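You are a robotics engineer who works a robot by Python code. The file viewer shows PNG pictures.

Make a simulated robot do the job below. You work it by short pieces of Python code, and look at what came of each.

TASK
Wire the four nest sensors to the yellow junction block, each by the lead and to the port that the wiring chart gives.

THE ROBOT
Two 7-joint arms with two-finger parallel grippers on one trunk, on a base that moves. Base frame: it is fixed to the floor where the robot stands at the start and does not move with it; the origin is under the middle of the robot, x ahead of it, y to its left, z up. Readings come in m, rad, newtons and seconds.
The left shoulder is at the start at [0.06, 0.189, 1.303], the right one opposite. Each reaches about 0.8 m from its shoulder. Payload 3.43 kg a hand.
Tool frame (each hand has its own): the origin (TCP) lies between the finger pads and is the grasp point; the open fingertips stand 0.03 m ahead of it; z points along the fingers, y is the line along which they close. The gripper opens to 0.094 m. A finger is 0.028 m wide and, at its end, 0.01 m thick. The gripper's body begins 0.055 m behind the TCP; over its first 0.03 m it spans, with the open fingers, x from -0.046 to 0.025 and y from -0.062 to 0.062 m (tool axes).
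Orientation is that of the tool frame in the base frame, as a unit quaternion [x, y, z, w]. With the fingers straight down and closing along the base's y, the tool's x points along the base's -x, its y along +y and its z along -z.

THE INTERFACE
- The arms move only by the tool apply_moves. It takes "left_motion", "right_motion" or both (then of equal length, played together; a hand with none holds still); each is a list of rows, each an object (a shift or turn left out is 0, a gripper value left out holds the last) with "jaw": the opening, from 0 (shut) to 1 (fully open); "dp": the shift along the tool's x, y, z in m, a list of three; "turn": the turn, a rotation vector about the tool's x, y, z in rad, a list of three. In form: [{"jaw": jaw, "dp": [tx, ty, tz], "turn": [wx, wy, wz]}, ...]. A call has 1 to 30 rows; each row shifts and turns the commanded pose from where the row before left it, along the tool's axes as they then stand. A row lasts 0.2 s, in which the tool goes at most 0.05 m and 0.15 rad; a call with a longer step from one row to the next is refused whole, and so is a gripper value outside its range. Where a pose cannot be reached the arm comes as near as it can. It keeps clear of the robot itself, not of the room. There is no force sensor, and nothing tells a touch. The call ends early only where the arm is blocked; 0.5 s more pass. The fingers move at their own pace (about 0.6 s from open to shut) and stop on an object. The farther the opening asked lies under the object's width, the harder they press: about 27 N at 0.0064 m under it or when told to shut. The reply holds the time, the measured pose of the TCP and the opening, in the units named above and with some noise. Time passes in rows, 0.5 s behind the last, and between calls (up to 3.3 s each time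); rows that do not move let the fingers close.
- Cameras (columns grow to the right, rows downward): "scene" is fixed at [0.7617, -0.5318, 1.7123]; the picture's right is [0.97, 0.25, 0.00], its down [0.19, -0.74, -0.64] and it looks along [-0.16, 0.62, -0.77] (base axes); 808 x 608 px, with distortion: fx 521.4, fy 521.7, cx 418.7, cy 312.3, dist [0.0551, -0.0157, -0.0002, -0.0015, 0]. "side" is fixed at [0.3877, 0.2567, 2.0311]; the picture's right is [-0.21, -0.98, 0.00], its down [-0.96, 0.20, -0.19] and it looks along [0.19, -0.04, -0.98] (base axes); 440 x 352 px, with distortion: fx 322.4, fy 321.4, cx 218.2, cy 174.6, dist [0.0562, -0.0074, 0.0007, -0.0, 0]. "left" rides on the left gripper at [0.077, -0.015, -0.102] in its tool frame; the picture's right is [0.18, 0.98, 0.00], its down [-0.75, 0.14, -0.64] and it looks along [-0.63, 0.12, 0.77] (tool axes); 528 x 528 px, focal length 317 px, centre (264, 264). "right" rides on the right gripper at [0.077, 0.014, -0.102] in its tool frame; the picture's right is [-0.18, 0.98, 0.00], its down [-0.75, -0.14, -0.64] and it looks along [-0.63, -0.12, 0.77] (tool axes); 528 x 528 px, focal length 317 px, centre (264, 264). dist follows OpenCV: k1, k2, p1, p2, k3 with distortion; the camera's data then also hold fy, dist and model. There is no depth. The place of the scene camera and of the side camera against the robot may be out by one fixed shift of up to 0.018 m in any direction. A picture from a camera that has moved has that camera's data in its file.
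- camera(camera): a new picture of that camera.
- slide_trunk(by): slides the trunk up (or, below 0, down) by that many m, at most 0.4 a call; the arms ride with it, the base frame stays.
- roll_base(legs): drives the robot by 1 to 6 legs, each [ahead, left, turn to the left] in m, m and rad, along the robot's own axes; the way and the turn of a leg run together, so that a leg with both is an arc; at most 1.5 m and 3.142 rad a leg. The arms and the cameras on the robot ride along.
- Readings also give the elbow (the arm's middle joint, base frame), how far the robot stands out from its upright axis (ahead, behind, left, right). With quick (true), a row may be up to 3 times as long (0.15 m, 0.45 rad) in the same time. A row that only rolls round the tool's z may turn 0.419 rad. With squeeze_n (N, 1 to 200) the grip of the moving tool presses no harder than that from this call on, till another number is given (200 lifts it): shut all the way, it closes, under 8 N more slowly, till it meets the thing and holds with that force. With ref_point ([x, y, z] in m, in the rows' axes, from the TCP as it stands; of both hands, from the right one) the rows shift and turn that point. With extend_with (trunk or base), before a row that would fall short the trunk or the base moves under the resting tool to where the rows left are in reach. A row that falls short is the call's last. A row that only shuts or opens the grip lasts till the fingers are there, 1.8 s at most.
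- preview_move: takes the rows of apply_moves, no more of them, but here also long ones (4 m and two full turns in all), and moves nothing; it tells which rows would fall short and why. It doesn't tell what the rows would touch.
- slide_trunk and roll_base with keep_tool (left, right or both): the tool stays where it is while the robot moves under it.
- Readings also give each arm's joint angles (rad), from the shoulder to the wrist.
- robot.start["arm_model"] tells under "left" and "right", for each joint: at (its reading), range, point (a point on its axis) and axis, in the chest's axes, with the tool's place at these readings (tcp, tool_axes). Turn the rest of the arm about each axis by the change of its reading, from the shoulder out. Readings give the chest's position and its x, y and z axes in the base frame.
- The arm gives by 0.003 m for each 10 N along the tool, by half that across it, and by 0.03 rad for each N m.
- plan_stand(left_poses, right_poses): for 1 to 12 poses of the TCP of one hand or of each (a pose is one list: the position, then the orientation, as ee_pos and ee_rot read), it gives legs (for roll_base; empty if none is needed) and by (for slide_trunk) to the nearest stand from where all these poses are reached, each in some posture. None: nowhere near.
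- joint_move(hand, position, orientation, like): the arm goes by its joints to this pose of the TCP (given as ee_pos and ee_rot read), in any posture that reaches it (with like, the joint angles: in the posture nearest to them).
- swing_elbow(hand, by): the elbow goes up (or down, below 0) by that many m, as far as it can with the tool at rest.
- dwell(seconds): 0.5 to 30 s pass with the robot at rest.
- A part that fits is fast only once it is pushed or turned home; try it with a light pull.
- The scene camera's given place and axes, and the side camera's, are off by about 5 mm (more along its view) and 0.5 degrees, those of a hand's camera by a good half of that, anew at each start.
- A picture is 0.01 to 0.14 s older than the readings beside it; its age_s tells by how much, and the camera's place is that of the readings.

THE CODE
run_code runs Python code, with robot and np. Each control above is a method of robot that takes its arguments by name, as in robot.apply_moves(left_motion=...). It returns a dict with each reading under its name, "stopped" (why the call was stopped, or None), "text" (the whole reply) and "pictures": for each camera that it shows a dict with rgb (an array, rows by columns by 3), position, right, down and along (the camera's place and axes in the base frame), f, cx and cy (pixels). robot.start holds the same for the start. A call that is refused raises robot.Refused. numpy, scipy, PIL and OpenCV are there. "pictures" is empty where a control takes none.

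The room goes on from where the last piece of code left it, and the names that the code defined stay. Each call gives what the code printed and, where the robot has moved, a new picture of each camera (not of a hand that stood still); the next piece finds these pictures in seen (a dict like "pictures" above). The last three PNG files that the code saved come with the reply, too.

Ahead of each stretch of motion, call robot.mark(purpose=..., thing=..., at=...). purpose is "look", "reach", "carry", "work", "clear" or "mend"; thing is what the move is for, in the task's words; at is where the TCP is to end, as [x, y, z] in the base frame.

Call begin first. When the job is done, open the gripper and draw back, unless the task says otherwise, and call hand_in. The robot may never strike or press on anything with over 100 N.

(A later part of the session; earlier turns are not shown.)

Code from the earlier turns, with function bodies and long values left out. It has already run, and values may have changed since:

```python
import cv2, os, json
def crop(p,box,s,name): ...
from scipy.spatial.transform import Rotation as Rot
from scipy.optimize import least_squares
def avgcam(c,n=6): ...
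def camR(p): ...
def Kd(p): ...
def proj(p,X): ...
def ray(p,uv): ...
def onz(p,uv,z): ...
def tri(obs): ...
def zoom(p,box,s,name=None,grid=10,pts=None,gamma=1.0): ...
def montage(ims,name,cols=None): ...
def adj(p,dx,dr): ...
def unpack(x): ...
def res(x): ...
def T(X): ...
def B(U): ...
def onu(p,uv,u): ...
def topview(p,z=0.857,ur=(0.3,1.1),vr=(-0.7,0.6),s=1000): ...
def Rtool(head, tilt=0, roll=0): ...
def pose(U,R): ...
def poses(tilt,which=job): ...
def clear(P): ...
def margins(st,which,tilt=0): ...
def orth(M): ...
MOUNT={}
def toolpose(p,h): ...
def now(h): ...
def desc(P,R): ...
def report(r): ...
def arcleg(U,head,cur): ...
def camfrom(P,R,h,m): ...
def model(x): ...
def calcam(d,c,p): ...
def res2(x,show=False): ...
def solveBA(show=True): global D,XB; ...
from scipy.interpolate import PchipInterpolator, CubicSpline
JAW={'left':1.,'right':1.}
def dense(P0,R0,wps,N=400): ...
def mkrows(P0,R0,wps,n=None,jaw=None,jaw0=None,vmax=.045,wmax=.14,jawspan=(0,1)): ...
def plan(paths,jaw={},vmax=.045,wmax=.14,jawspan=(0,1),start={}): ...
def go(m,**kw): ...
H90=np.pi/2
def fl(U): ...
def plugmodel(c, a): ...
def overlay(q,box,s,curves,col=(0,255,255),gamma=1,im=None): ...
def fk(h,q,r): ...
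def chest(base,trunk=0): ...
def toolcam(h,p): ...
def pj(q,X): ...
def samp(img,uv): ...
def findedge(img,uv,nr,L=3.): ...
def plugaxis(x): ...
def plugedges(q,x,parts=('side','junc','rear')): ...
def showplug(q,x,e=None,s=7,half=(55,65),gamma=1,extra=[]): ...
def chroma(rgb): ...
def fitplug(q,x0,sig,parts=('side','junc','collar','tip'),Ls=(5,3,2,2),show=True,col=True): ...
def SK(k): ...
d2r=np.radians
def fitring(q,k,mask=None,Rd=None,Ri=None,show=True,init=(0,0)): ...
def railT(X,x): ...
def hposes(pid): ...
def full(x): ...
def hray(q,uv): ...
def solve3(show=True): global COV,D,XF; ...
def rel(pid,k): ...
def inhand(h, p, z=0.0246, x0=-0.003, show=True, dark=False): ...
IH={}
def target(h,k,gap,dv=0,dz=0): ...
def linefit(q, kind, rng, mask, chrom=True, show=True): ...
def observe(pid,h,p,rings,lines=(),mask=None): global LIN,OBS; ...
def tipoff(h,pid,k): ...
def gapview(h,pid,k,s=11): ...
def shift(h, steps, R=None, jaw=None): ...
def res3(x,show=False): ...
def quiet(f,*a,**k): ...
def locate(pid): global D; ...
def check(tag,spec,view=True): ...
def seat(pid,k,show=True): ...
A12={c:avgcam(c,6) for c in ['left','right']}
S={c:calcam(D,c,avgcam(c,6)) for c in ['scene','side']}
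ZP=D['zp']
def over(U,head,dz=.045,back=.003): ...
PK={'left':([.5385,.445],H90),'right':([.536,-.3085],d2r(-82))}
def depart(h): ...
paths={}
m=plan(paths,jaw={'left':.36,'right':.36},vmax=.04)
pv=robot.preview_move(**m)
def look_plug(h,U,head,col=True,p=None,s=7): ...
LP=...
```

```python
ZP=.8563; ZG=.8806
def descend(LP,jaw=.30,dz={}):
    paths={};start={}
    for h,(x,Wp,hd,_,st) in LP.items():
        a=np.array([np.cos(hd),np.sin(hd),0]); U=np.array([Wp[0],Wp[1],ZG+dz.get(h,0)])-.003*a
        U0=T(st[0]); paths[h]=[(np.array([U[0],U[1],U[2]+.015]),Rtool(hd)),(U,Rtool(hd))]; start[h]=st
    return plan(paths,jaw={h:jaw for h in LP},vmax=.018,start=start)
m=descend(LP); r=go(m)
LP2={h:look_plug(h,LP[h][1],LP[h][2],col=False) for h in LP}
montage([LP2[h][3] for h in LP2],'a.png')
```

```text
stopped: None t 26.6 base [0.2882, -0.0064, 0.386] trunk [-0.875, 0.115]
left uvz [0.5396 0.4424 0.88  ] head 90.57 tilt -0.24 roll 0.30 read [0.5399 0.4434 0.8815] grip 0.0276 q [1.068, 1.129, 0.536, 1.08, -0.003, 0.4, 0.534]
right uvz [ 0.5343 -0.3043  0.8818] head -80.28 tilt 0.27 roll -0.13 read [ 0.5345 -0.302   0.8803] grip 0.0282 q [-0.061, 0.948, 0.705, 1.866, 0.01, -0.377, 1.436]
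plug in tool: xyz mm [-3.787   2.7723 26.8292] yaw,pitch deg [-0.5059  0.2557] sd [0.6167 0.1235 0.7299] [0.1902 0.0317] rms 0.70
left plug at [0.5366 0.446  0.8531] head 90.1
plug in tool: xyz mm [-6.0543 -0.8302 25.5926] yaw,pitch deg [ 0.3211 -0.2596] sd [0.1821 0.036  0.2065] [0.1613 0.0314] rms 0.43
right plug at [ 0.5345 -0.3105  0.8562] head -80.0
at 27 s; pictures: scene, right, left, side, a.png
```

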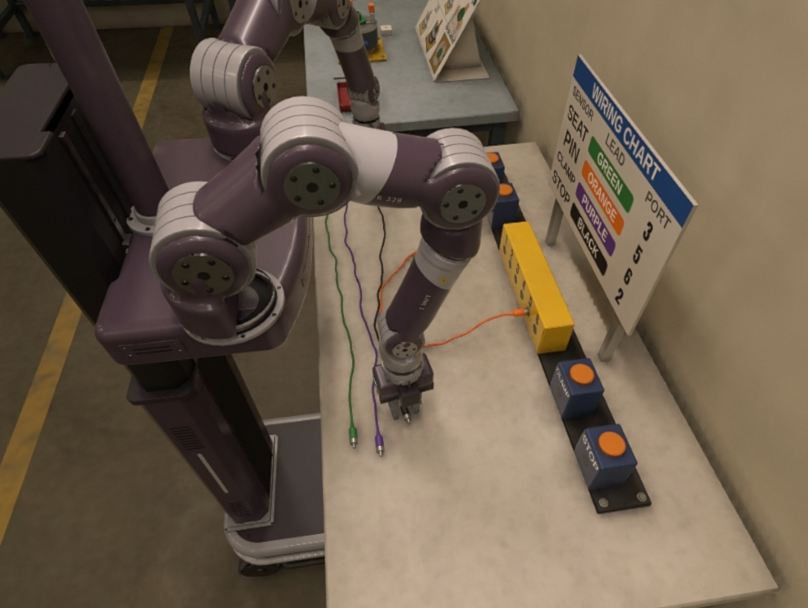

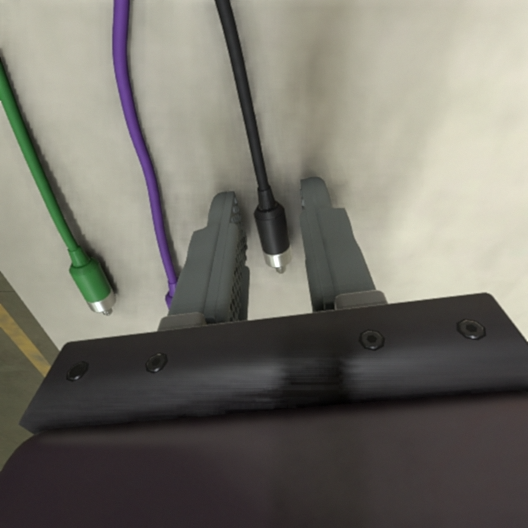

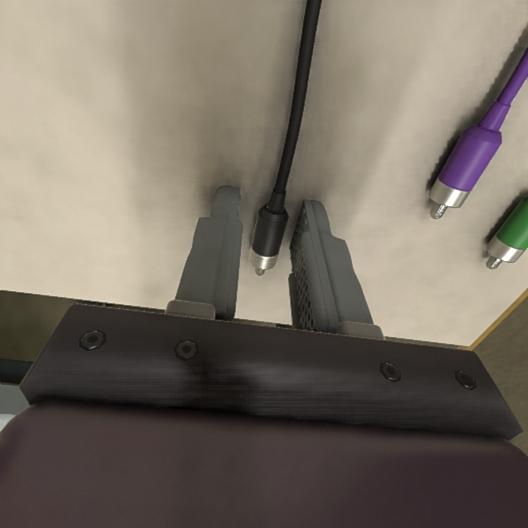

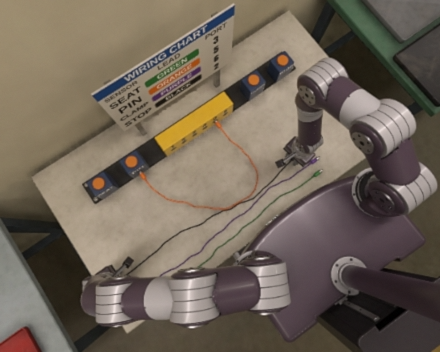

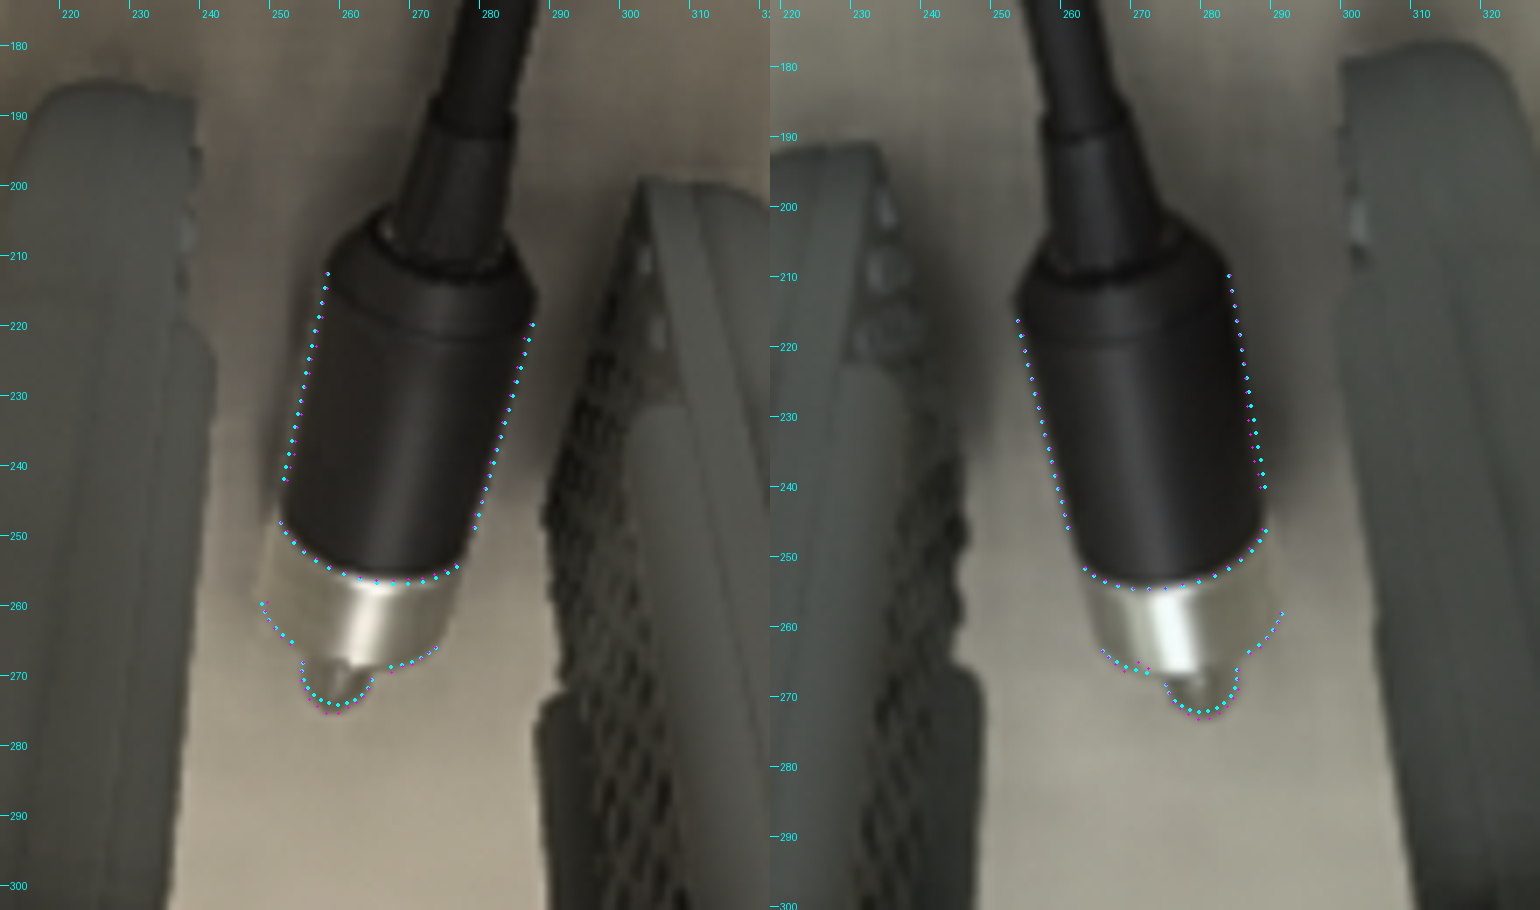

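```python
def atz(h,x,z):
    o=MOUNT[h][0]+D[h][:3]; return o+(x[:3]-o)*(z-o[2])/(x[2]-o[2])
def grasp(LP2,r,dz={}):
    m={}
    for h,(x,Wp,hd,_,st) in LP2.items():
        zz=(st[0][2]+r[h+'_ee_pos'][2])/2; c=atz(h,x,zz-ZP); dp=np.array([c[0]+.003,c[1],dz.get(h,.6*(zz-ZG))]); print(h,'plug',c*1000,'dp',dp*1000)
        m[h+'_motion']=[{'dp':[float(v) for v in dp],'turn':[0,0,float(-x[3])],'jaw':.25},{'jaw':.2},{'jaw':0}]
    return m
r=go(grasp(LP2,r))
AG={c:avgcam(c,4) for c in ['left','right']}; ims=[]
for h in AG:
    zz=(toolpose(AG[h],h)[0][2]+r[h+'_ee_pos'][2])/2; print(h,'z in hand',zz-ZP)
    x,e=inhand(h,AG[h]); IH[h]=x; ims.append(showplug(toolcam(h,AG[h]),x,e,s=7,half=(40,55),gamma=.6,extra=plugmodel(x[:3],plugaxis(x))[:3]))
montage(ims,'a.png')
```

```text
left plug [-2.2382  2.4169 24.4262] dp [0.7618 2.4169 0.0757]
right plug [-5.509  -0.7543 24.7483] dp [-2.509  -0.7543  0.269 ]
stopped: stopped in row 2 (right hand): the arm was blocked; the commanded pose is now the measured one t 27.4 base [0.2882, -0.0064, 0.386] trunk [-0.877, 0.113]
left uvz [0.5394 0.4426 0.8798] head 90.49 tilt -0.26 roll 0.36 read [0.5392 0.4437 0.8799] grip 0.0186 q [1.068, 1.129, 0.536, 1.08, -0.005, 0.4, 0.534]
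right uvz [ 0.5339 -0.3043  0.8813] head -79.97 tilt 0.40 roll -0.11 read [ 0.5337 -0.3033  0.881 ] grip 0.0194 q [-0.059, 0.948, 0.71, 1.869, 0.014, -0.386, 1.426]
left z in hand 0.023572796176062005
left body centre in tool [-3.6065  0.     24.6   ] rms 0.69 6
right z in hand 0.024831384699346426
right body centre in tool [-3.9768  0.     24.6   ] rms 0.72 6
at 27 s; pictures: scene, right, left, side, a.png
```

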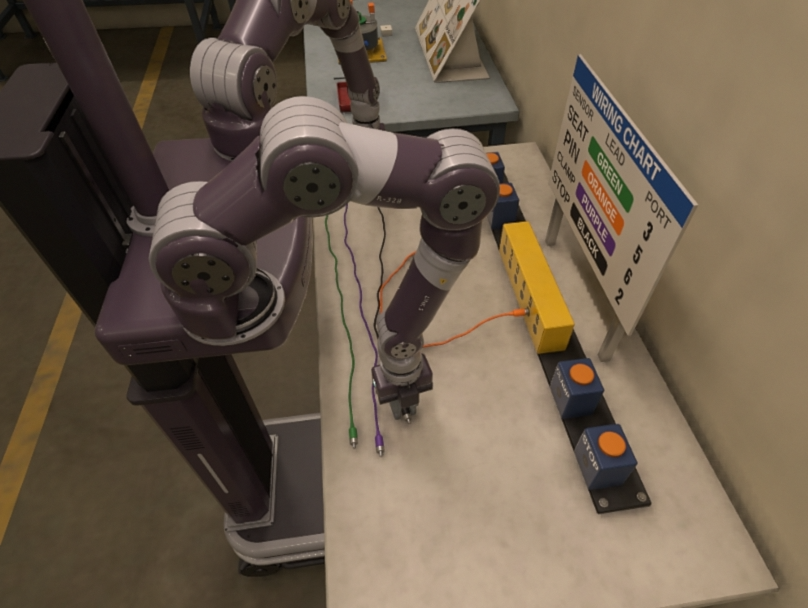

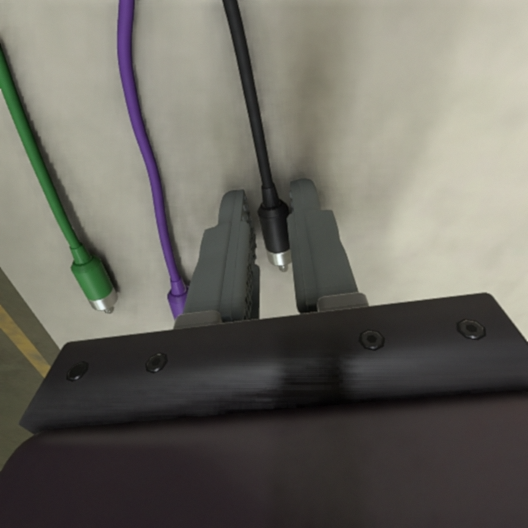

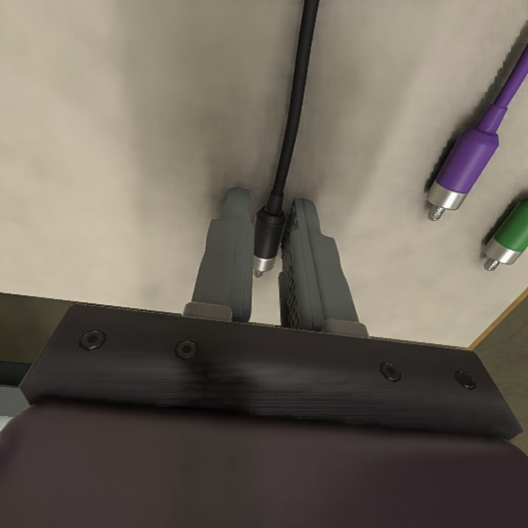

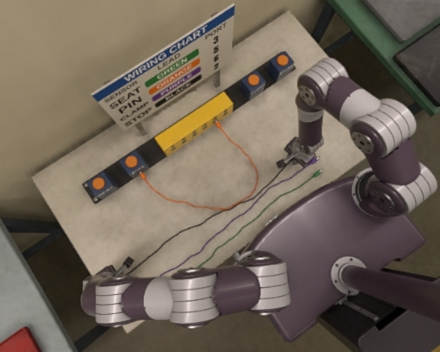

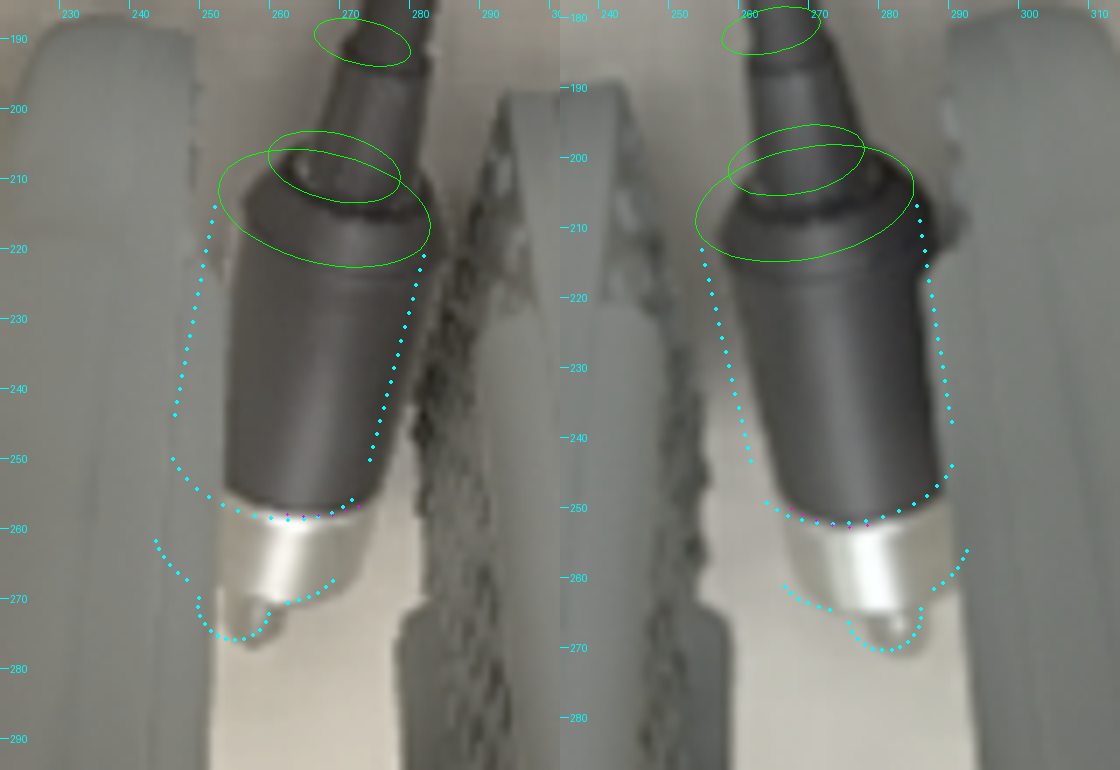

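```python
print(r['text'])
r=go({'left_motion':[{'jaw':0}],'right_motion':[{'jaw':0}]})
AG={c:avgcam(c,4) for c in ['left','right']}; ims=[]
for h in AG:
    zz=(toolpose(AG[h],h)[0][2]+r[h+'_ee_pos'][2])/2; print(h,'z in hand',zz-ZP)
    x,e=inhand(h,AG[h]); IH[h]=x; ims.append(showplug(toolcam(h,AG[h]),x,e,s=7,half=(40,55),gamma=.6,extra=plugmodel(x[:3],plugaxis(x))[:3]))
montage(ims,'a.png')
```

```text
time_s: 27.4
left_ee_pos: [0.3197, 0.6208, 0.8799]
left_ee_rot: [0.837, -0.546, 0.001, 0.004]
left_grip_width: 0.0186
left_joint angles: [1.068, 1.129, 0.536, 1.08, -0.005, 0.4, 0.534]
left_elbow: [0.3036, 0.4837, 1.3216]
right_ee_pos: [0.6101, -0.0675, 0.881]
right_ee_rot: [0.475, 0.88, -0.003, 0.002]
right_grip_width: 0.0194
right_joint angles: [-0.059, 0.948, 0.71, 1.869, 0.014, -0.386, 1.426]
right_elbow: [0.67, -0.0386, 1.3498]
left joints allow a turn about the tool's z of: [3.491, -2.443]
right joints allow a turn about the tool's z of: [1.571, -4.363]
trunk travel left (down, up): [-0.877, 0.113]
robot x, y, heading: [0.2882, -0.0064, 0.386]
stands out: [0.408, 0.254, 0.624, 0.256]
chest position: [0.2886, -0.0072, 1.3047]
chest axes: [[0.9254, 0.3789, -0.0014], [-0.3789, 0.9254, -0.0015], [0.0008, 0.0019, 1.0]]
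stopped in row 2 (right hand): the arm was blocked; the commanded pose is now the measured one
stopped: None t 28.0 base [0.2882, -0.0064, 0.386] trunk [-0.877, 0.113]
left uvz [0.5398 0.4427 0.8802] head 90.49 tilt -0.29 roll 0.41 read [0.5395 0.4439 0.8802] grip 0.013 q [1.068, 1.131, 0.534, 1.08, -0.007, 0.403, 0.536]
right uvz [ 0.5344 -0.3045  0.8814] head -79.97 tilt 0.46 roll -0.16 read [ 0.5342 -0.3034  0.8812] grip 0.013 q [-0.059, 0.946, 0.709, 1.869, 0.017, -0.382, 1.424]
left z in hand 0.023908107488832542
left body centre in tool [-2.9623  0.     24.6   ] rms 0.05 5
right z in hand 0.024978585327469993
right body centre in tool [-3.8947  0.     24.6   ] rms 0.13 6
at 28 s; pictures: scene, right, left, side, a.png
```

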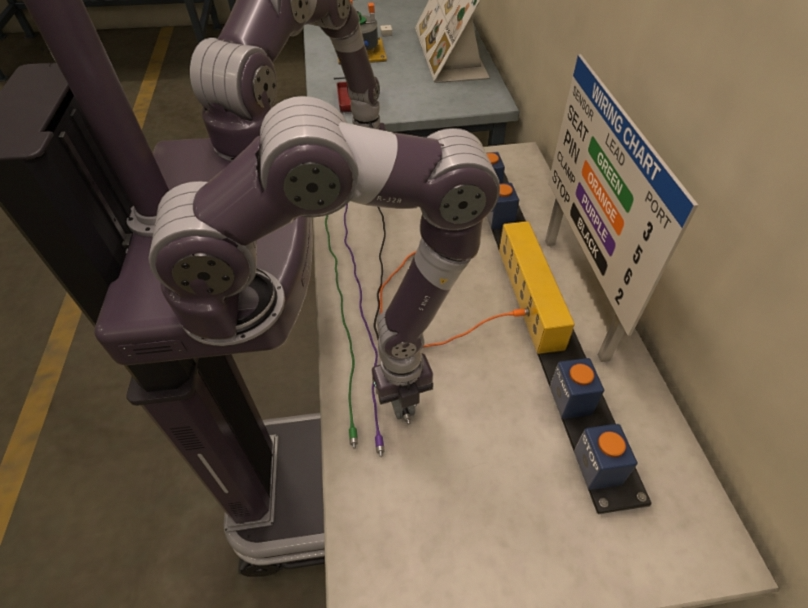

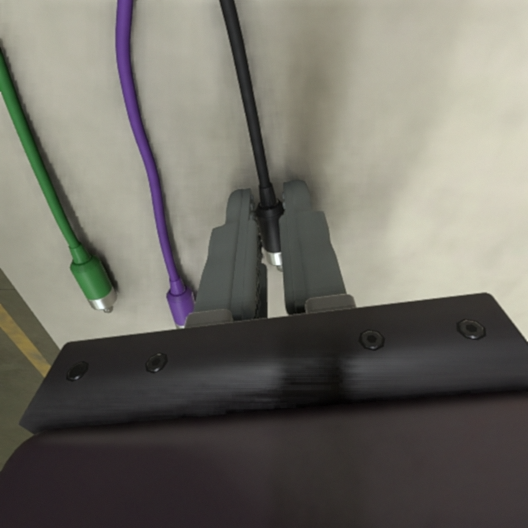

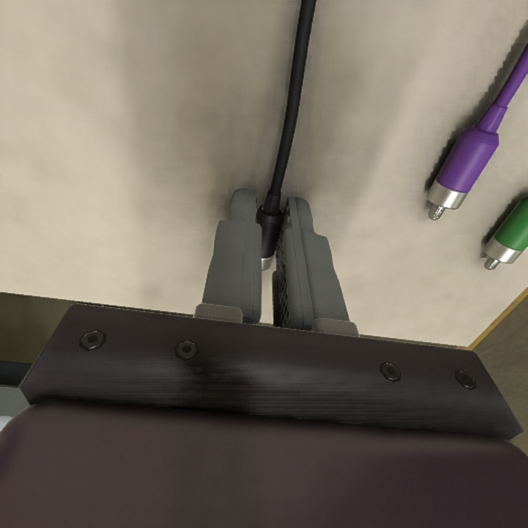

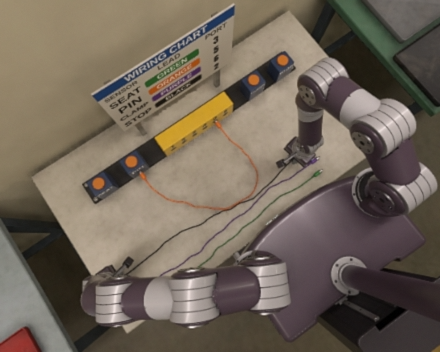

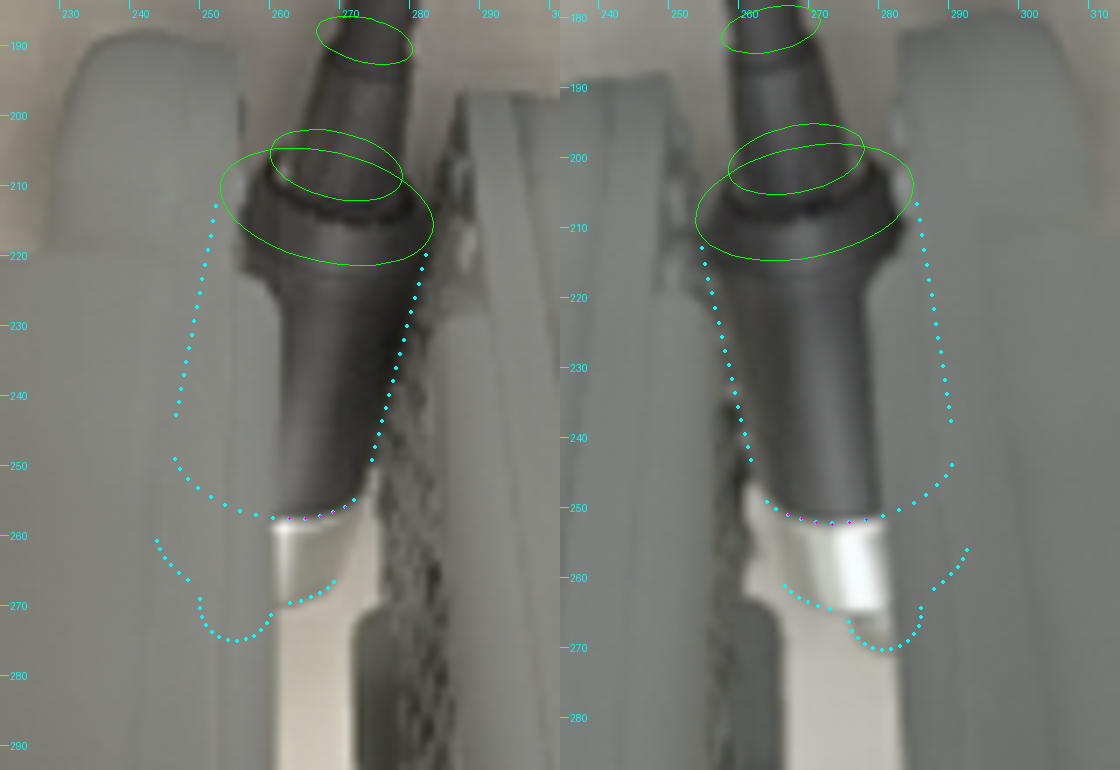

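```python
def plan2(paths,jaw={},vmax=.04,wmax=.14,start={},jawspan=(0,1),info=False):
    # both hands pass their waypoints at the same time
    st={h:start.get(h) or now(h) for h in paths}; Y={}
    for h,w in paths.items():
        P0_,R0_=st[h]; Y[h]=np.array([np.r_[T(P0_),0,0,0]]+[np.r_[U,Rot.from_matrix(R@R0_.T).as_rotvec()] for U,R in w])
    cost=lambda Z:np.maximum(np.linalg.norm(np.diff(Z[:,:3],axis=0),axis=1)/vmax,np.linalg.norm(np.diff(Z[:,3:],axis=0),axis=1)/wmax)
    s=np.r_[0,np.cumsum(np.max([cost(Y[h]) for h in Y],0)+1e-3)]; ss=np.linspace(0,s[-1],600)
    Yd={h:PchipInterpolator(s,Y[h])(ss) for h in Y}; c=np.r_[0,np.cumsum(np.max([cost(Yd[h]) for h in Y],0)+1e-9)]
    prof=lambda n:np.minimum(1,np.minimum((np.arange(n)+.7)/2.,(n-np.arange(n)-.4)/2.5))
    n=1
    while prof(n).sum()<c[-1]: n+=1
    f=np.r_[0,np.cumsum(prof(n))]; f=f/f[-1]*c[-1]; m={}; ZZ={}
    for h in Y:
        Z=np.array([np.interp(f,c,Yd[h][:,j]) for j in range(6)]).T; ZZ[h]=Z; P,R=st[h]; R0_=R; rows=[]
        for k in range(1,n+1):
            Pn=B(Z[k,:3]);Rn=Rot.from_rotvec(Z[k,3:]).as_matrix()@R0_
            row={'dp':[float(v) for v in R.T@(Pn-P)],'turn':[float(v) for v in Rot.from_matrix(R.T@Rn).as_rotvec()]}
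            if h in jaw: row['jaw']=float(JAW[h]+(jaw[h]-JAW[h])*np.clip((k/n-jawspan[0])/(jawspan[1]-jawspan[0]),0,1))
            rows.append(row);P=Pn;R=Rn
        m[h+'_motion']=rows
    if info and len(Y)==2: print('spacing',np.round(np.linalg.norm(ZZ['left'][:,:3]-ZZ['right'][:,:3],axis=1),3))
    return m
IH['left']=inhand('left',AG['left'],z=.0244)[0]; IH['right']=inhand('right',AG['right'],z=.0249)[0]
tL=target('left','2',.013); tR=target('right','STOP',.013)
m=plan2({'left':[([.543,.432,.92],Rtool(d2r(88))),([.64,.275,.985],Rtool(d2r(62))),([.722,.09,.975],Rtool(d2r(24))),(tL[0]+[-.012,.004,.008],Rtool(d2r(2))),tL],
         'right':[([.538,-.303,.92],Rtool(d2r(-79))),([.64,-.415,.985],Rtool(d2r(-58))),([.722,-.462,.975],Rtool(d2r(-24))),(tR[0]+[-.012,0,.008],Rtool(d2r(-2))),tR]},vmax=.038,wmax=.13,info=True)
print(len(m['left_motion'])); pv=robot.preview_move(**m); print(pv['text'])
SL=lambda k,sg:(('v',k,sg,-.001),(.868,.925))
SPK={'left':('2',[('1',.15),('3',.3),('4',.15)],[SL('B',1),(('z',),(.02,.065)),(('z',),(-.12,-.05))]),
     'right':('STOP',[('CLAMP',.15)],[SL('STOP',1),SL('STOP',-1),(('z',),(-.36,-.31))])}
if 'every row' in pv['text']:
    robot.mark(purpose='carry',thing='black lead to port 2 and sensor STOP',at=fl(tR[0]))
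    r=go(m)
    AP={h:avgcam(h,4) for h in SPK}
    montage([observe(h[0].upper()+'k1',h,AP[h],*SPK[h][1:]) for h in SPK],'b.png',1)
```

```text
left body centre in tool [-2.7861  0.     24.4   ] rms 0.03 5
right body centre in tool [-4.1354  0.     24.9   ] rms 0.13 6
spacing [0.747 0.744 0.734 0.724 0.719 0.715 0.709 0.699 0.681 0.66  0.638 0.613 0.587 0.56  0.53  0.501 0.474 0.463 0.461]
18
every row is in reach
stopped: None t 33.0 base [0.2882, -0.0064, 0.386] trunk [-0.877, 0.113]
left uvz [ 0.766  -0.0057  0.9206] head 0.15 tilt 0.14 roll 0.25 read [ 0.7667 -0.0072  0.9211] grip 0.0 q [-0.145, 1.03, 0.527, 1.131, -0.007, 0.452, 0.175]
right uvz [ 0.7652 -0.4674  0.9187] head 0.17 tilt 0.27 roll 0.22 read [ 0.765  -0.4678  0.9206] grip 0.0131 q [0.316, 1.22, 0.201, 1.229, 0.01, 0.483, -0.346]
1 dv,dz,Rd,Ri mm [ 2.3552  0.101  10.45    3.56  ] uv [332.5478 303.364 ] n 8 0 rms 0.08
3 dv,dz,Rd,Ri mm [ 2.026  -0.0474 10.5352  3.5763] uv [165.6109 281.5721] n 72 72 rms 0.20
4 dv,dz,Rd,Ri mm [ 1.8941 -0.0345 10.5793  3.5668] uv [ 73.4335 269.6613] n 72 72 rms 0.26
('v', 'B', 1, -0.001) n 21 off px -1.29 mad 0.05 [384.7363 304.3011]
('z',) n 9 off px 0.59 mad 0.05 [349.6889 267.372 ]
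('z',) n 25 off px 0.37 mad 0.06 [123.6724 234.8855]
CLAMP dv,dz,Rd,Ri mm [-1.373   0.5741 10.4501  3.56  ] uv [547.6422 258.8493] n 11 0 rms 0.07
('z',) n 17 off px -0.55 mad 0.11 [494.2622 223.1718]
at 34 s; pictures: scene, right, left, side, b.png
```

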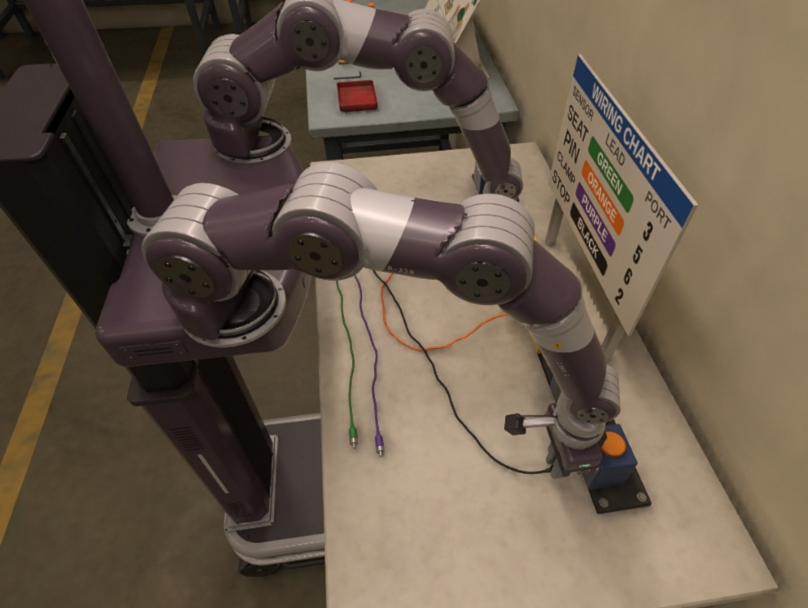

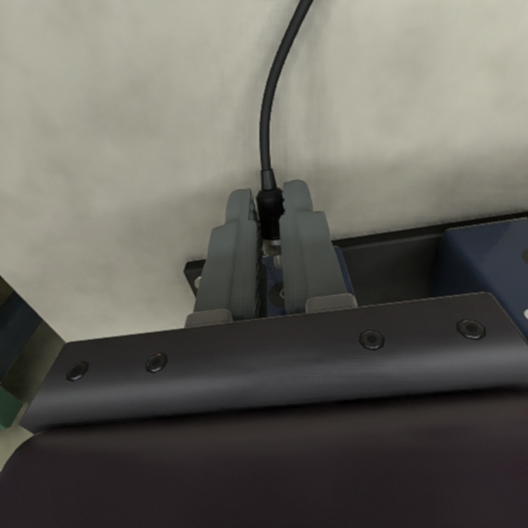

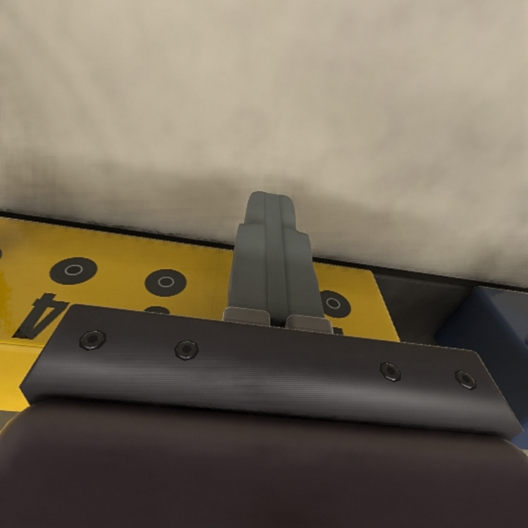

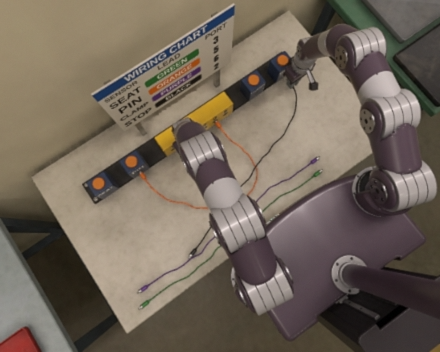

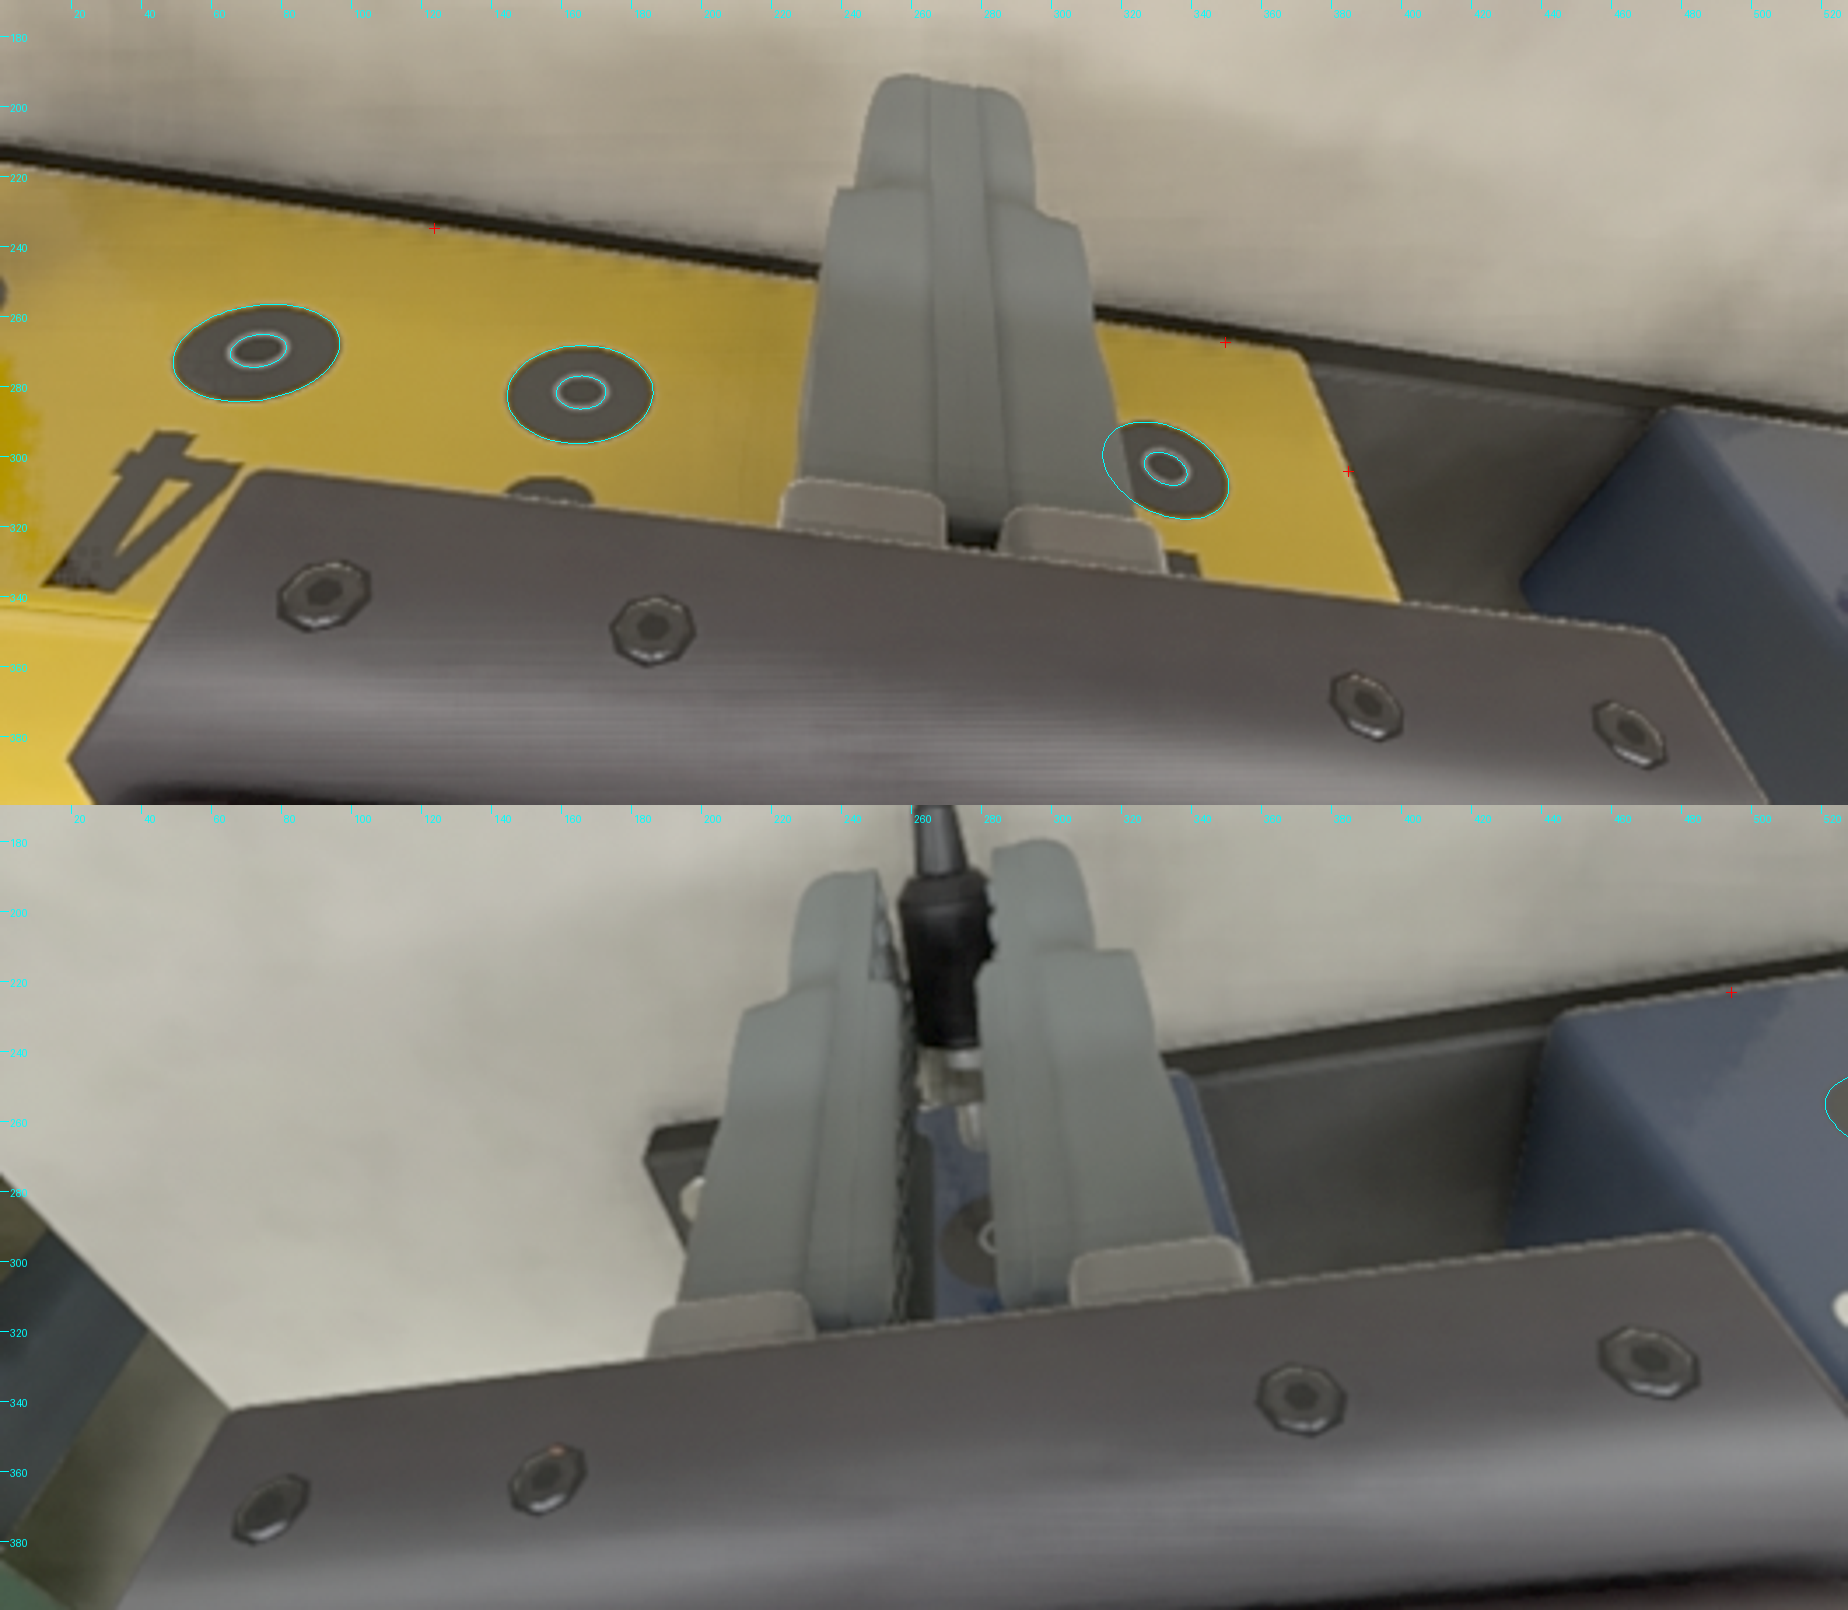

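```python
S2={c:calcam(D,c,avgcam(c,6)) for c in ['scene','side']}
montage([zoom(S['scene'],(350,255,470,375),7),zoom(S2['scene'],(350,255,470,375),7)],'a.png')
topview(S2['side'],z=.855,ur=(.35,.9),vr=(-.6,.55),s=1600).save('b.png')
montage([zoom(AG['right'],(235,160,310,305),8,gamma=.55),zoom(AP['right'],(235,160,310,305),8,gamma=.55)],'c.png')
print(r['text'])
```

```text
time_s: 33.0
left_ee_pos: [0.707, 0.2966, 0.9211]
left_ee_rot: [-0.204, 0.979, 0.002, 0.0]
left_grip_width: 0.0
left_joint angles: [-0.145, 1.03, 0.527, 1.131, -0.007, 0.452, 0.175]
left_elbow: [0.5585, 0.2574, 1.3555]
right_ee_pos: [0.8876, -0.1271, 0.9206]
right_ee_rot: [-0.203, 0.979, 0.003, 0.003]
right_grip_width: 0.0131
right_joint angles: [0.316, 1.22, 0.201, 1.229, 0.01, 0.483, -0.346]
right_elbow: [0.7247, -0.1378, 1.3475]
left joints allow a turn about the tool's z of: [3.142, -2.793]
right joints allow a turn about the tool's z of: [3.316, -2.618]
trunk travel left (down, up): [-0.877, 0.113]
robot x, y, heading: [0.2882, -0.0064, 0.386]
stands out: [0.56, 0.253, 0.262, 0.384]
chest position: [0.29, -0.0082, 1.3054]
chest axes: [[0.9254, 0.3789, -0.0026], [-0.3789, 0.9254, 0.0006], [0.0026, 0.0005, 1.0]]
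at 34 s; pictures: a.png, b.png, c.png
```

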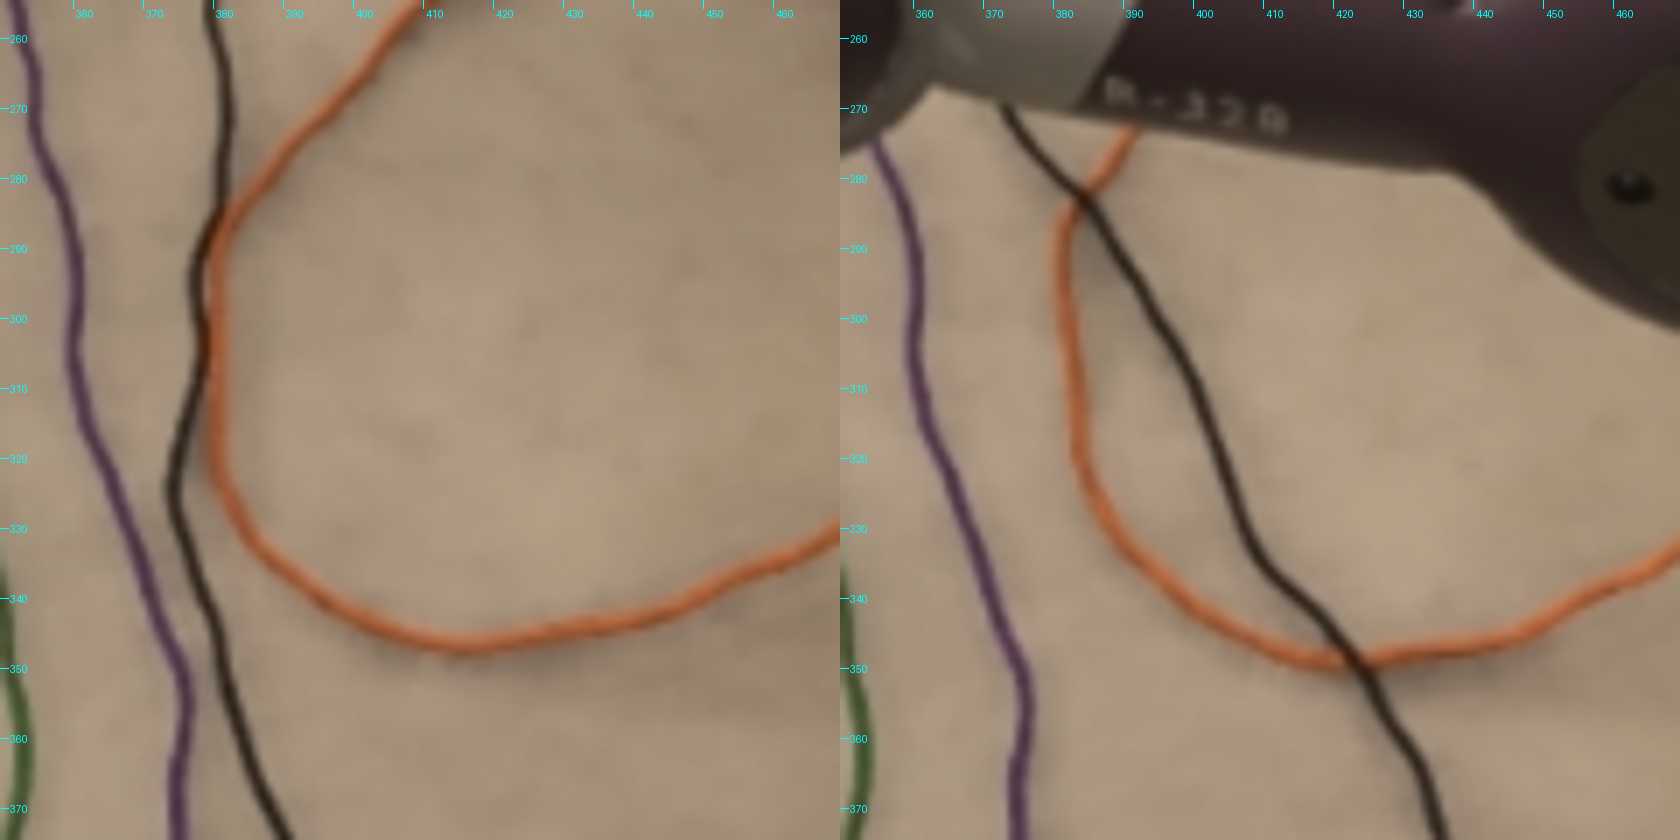

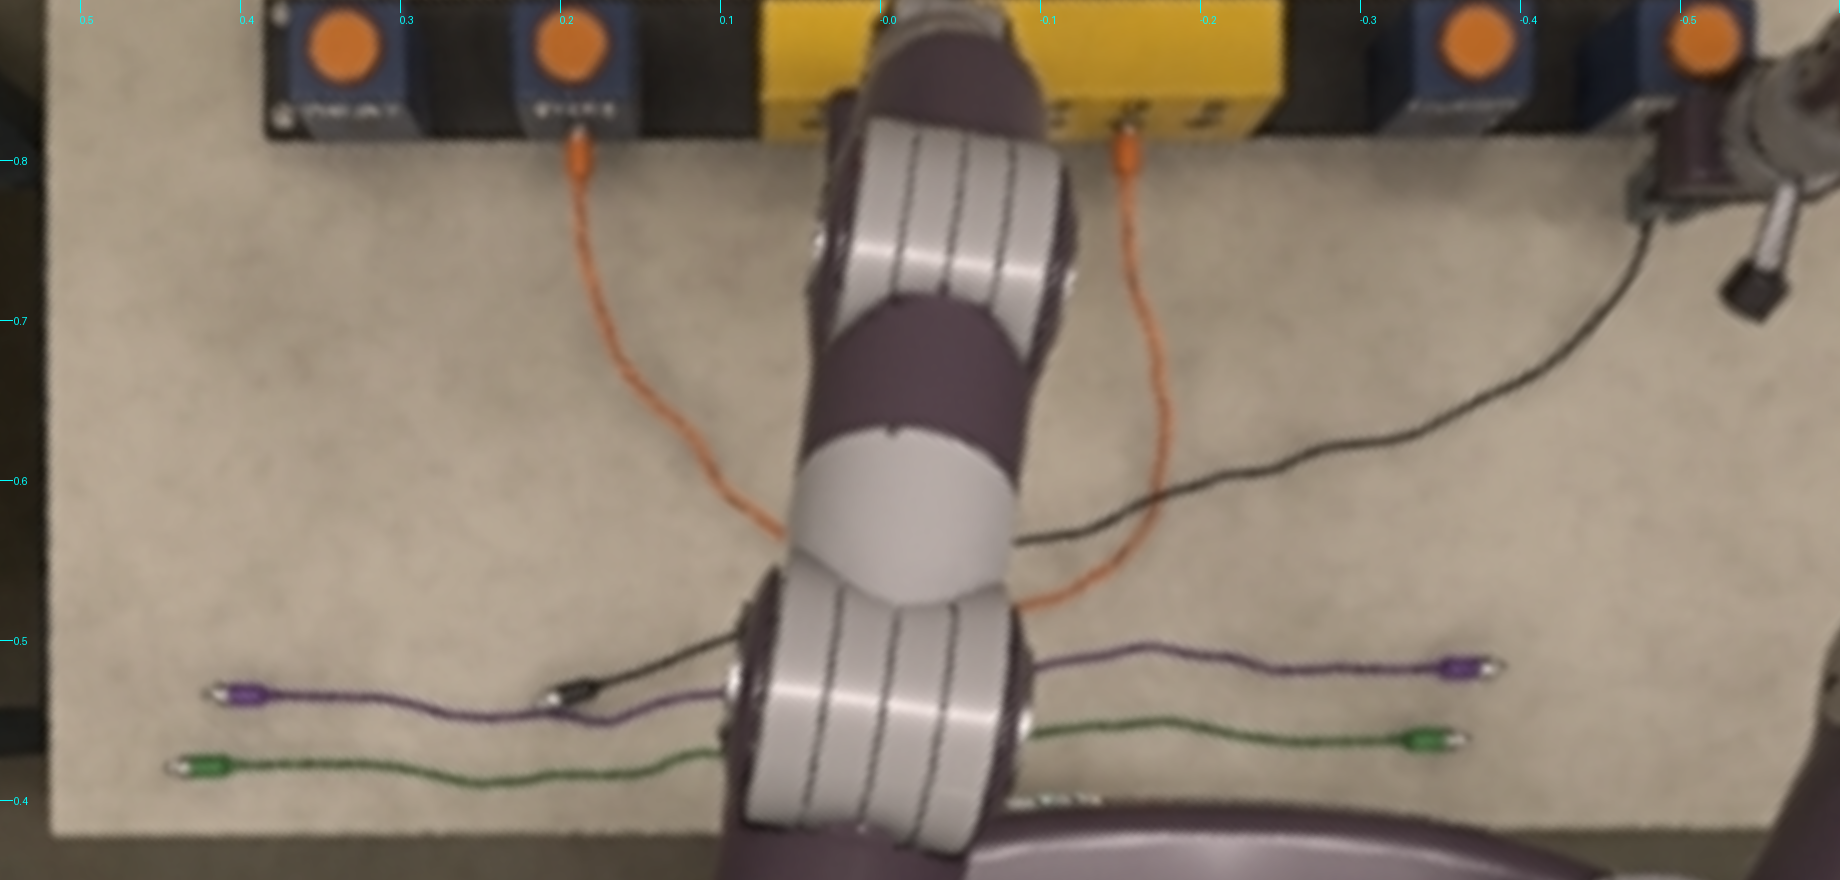

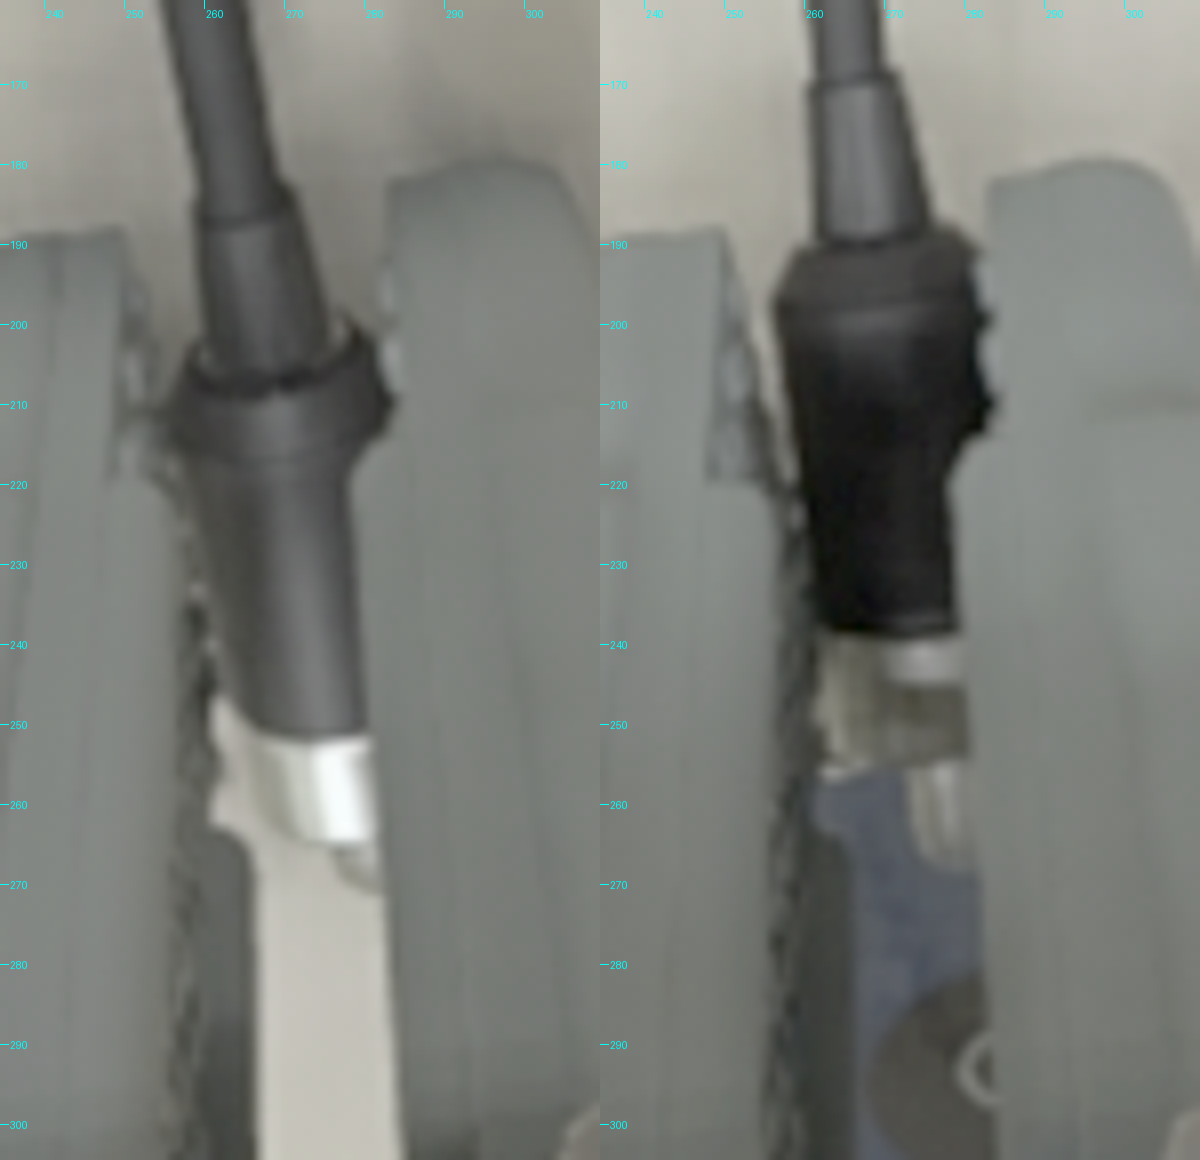

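```python
q=toolcam('right',AP['right'])
def spt(x,s,top=0): 
    a=plugaxis(x); w=q['position']-x[:3]; w-=a*(w@a); w/=np.linalg.norm(w); return pj(q,x[:3]+a*s+w*top)[0]
obs=[(-.0198,.003,(266.0,168.8)),(-.0108,.0043,(268.0,189.3)),(.0119,.007,(272.5,238.7)),(.0199,.007,(274,254.6)),(.029,0,(277.8,268.5))]
def f(y):
    x=np.array([y[0],0,y[1],0,y[2]]); return np.r_[np.concatenate([(spt(x,s,t)-uv)*[.3,1] for s,t,uv in obs]),(y[2]-d2r(33))/d2r(3)]
s=least_squares(f,[0,.027,.5],x_scale=[.001,.001,.02]); xR=np.array([s.x[0],0,s.x[1],0,s.x[2]]); print(s.x[:2]*1000,np.degrees(s.x[2]),s.fun)
overlay(q,(235,150,310,305),8,plugmodel(xR[:3],plugaxis(xR)),gamma=.55).save('a.png')
for s_ in [-.0205,-.0087,.0199,.029]: print(s_,(xR[:3]+plugaxis(xR)*s_)*1000)
P,R=now('right'); qs=S2['scene']
overlay(qs,(520,435,600,500),12,plugmodel(P+R@xR[:3],R@plugaxis(xR)),gamma=.6).save('b.png')
zoom(S2['side'],(160,220,230,285),14,'c.png')
```

```text
[-4.0387 34.3824] 28.562388253021645 [-0.0987  0.4731  0.2021 -0.4288  1.0954 -1.021   1.4092 -0.3025  0.9772  1.2024 -1.4792]
-0.0205 [13.9664  0.     44.1838]
-0.0087 [ 3.6025  0.     38.542 ]
0.0199 [-21.5168   0.      24.8679]
0.029 [-29.5093   0.      20.5171]
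at 34 s; pictures: a.png, b.png, c.png
```

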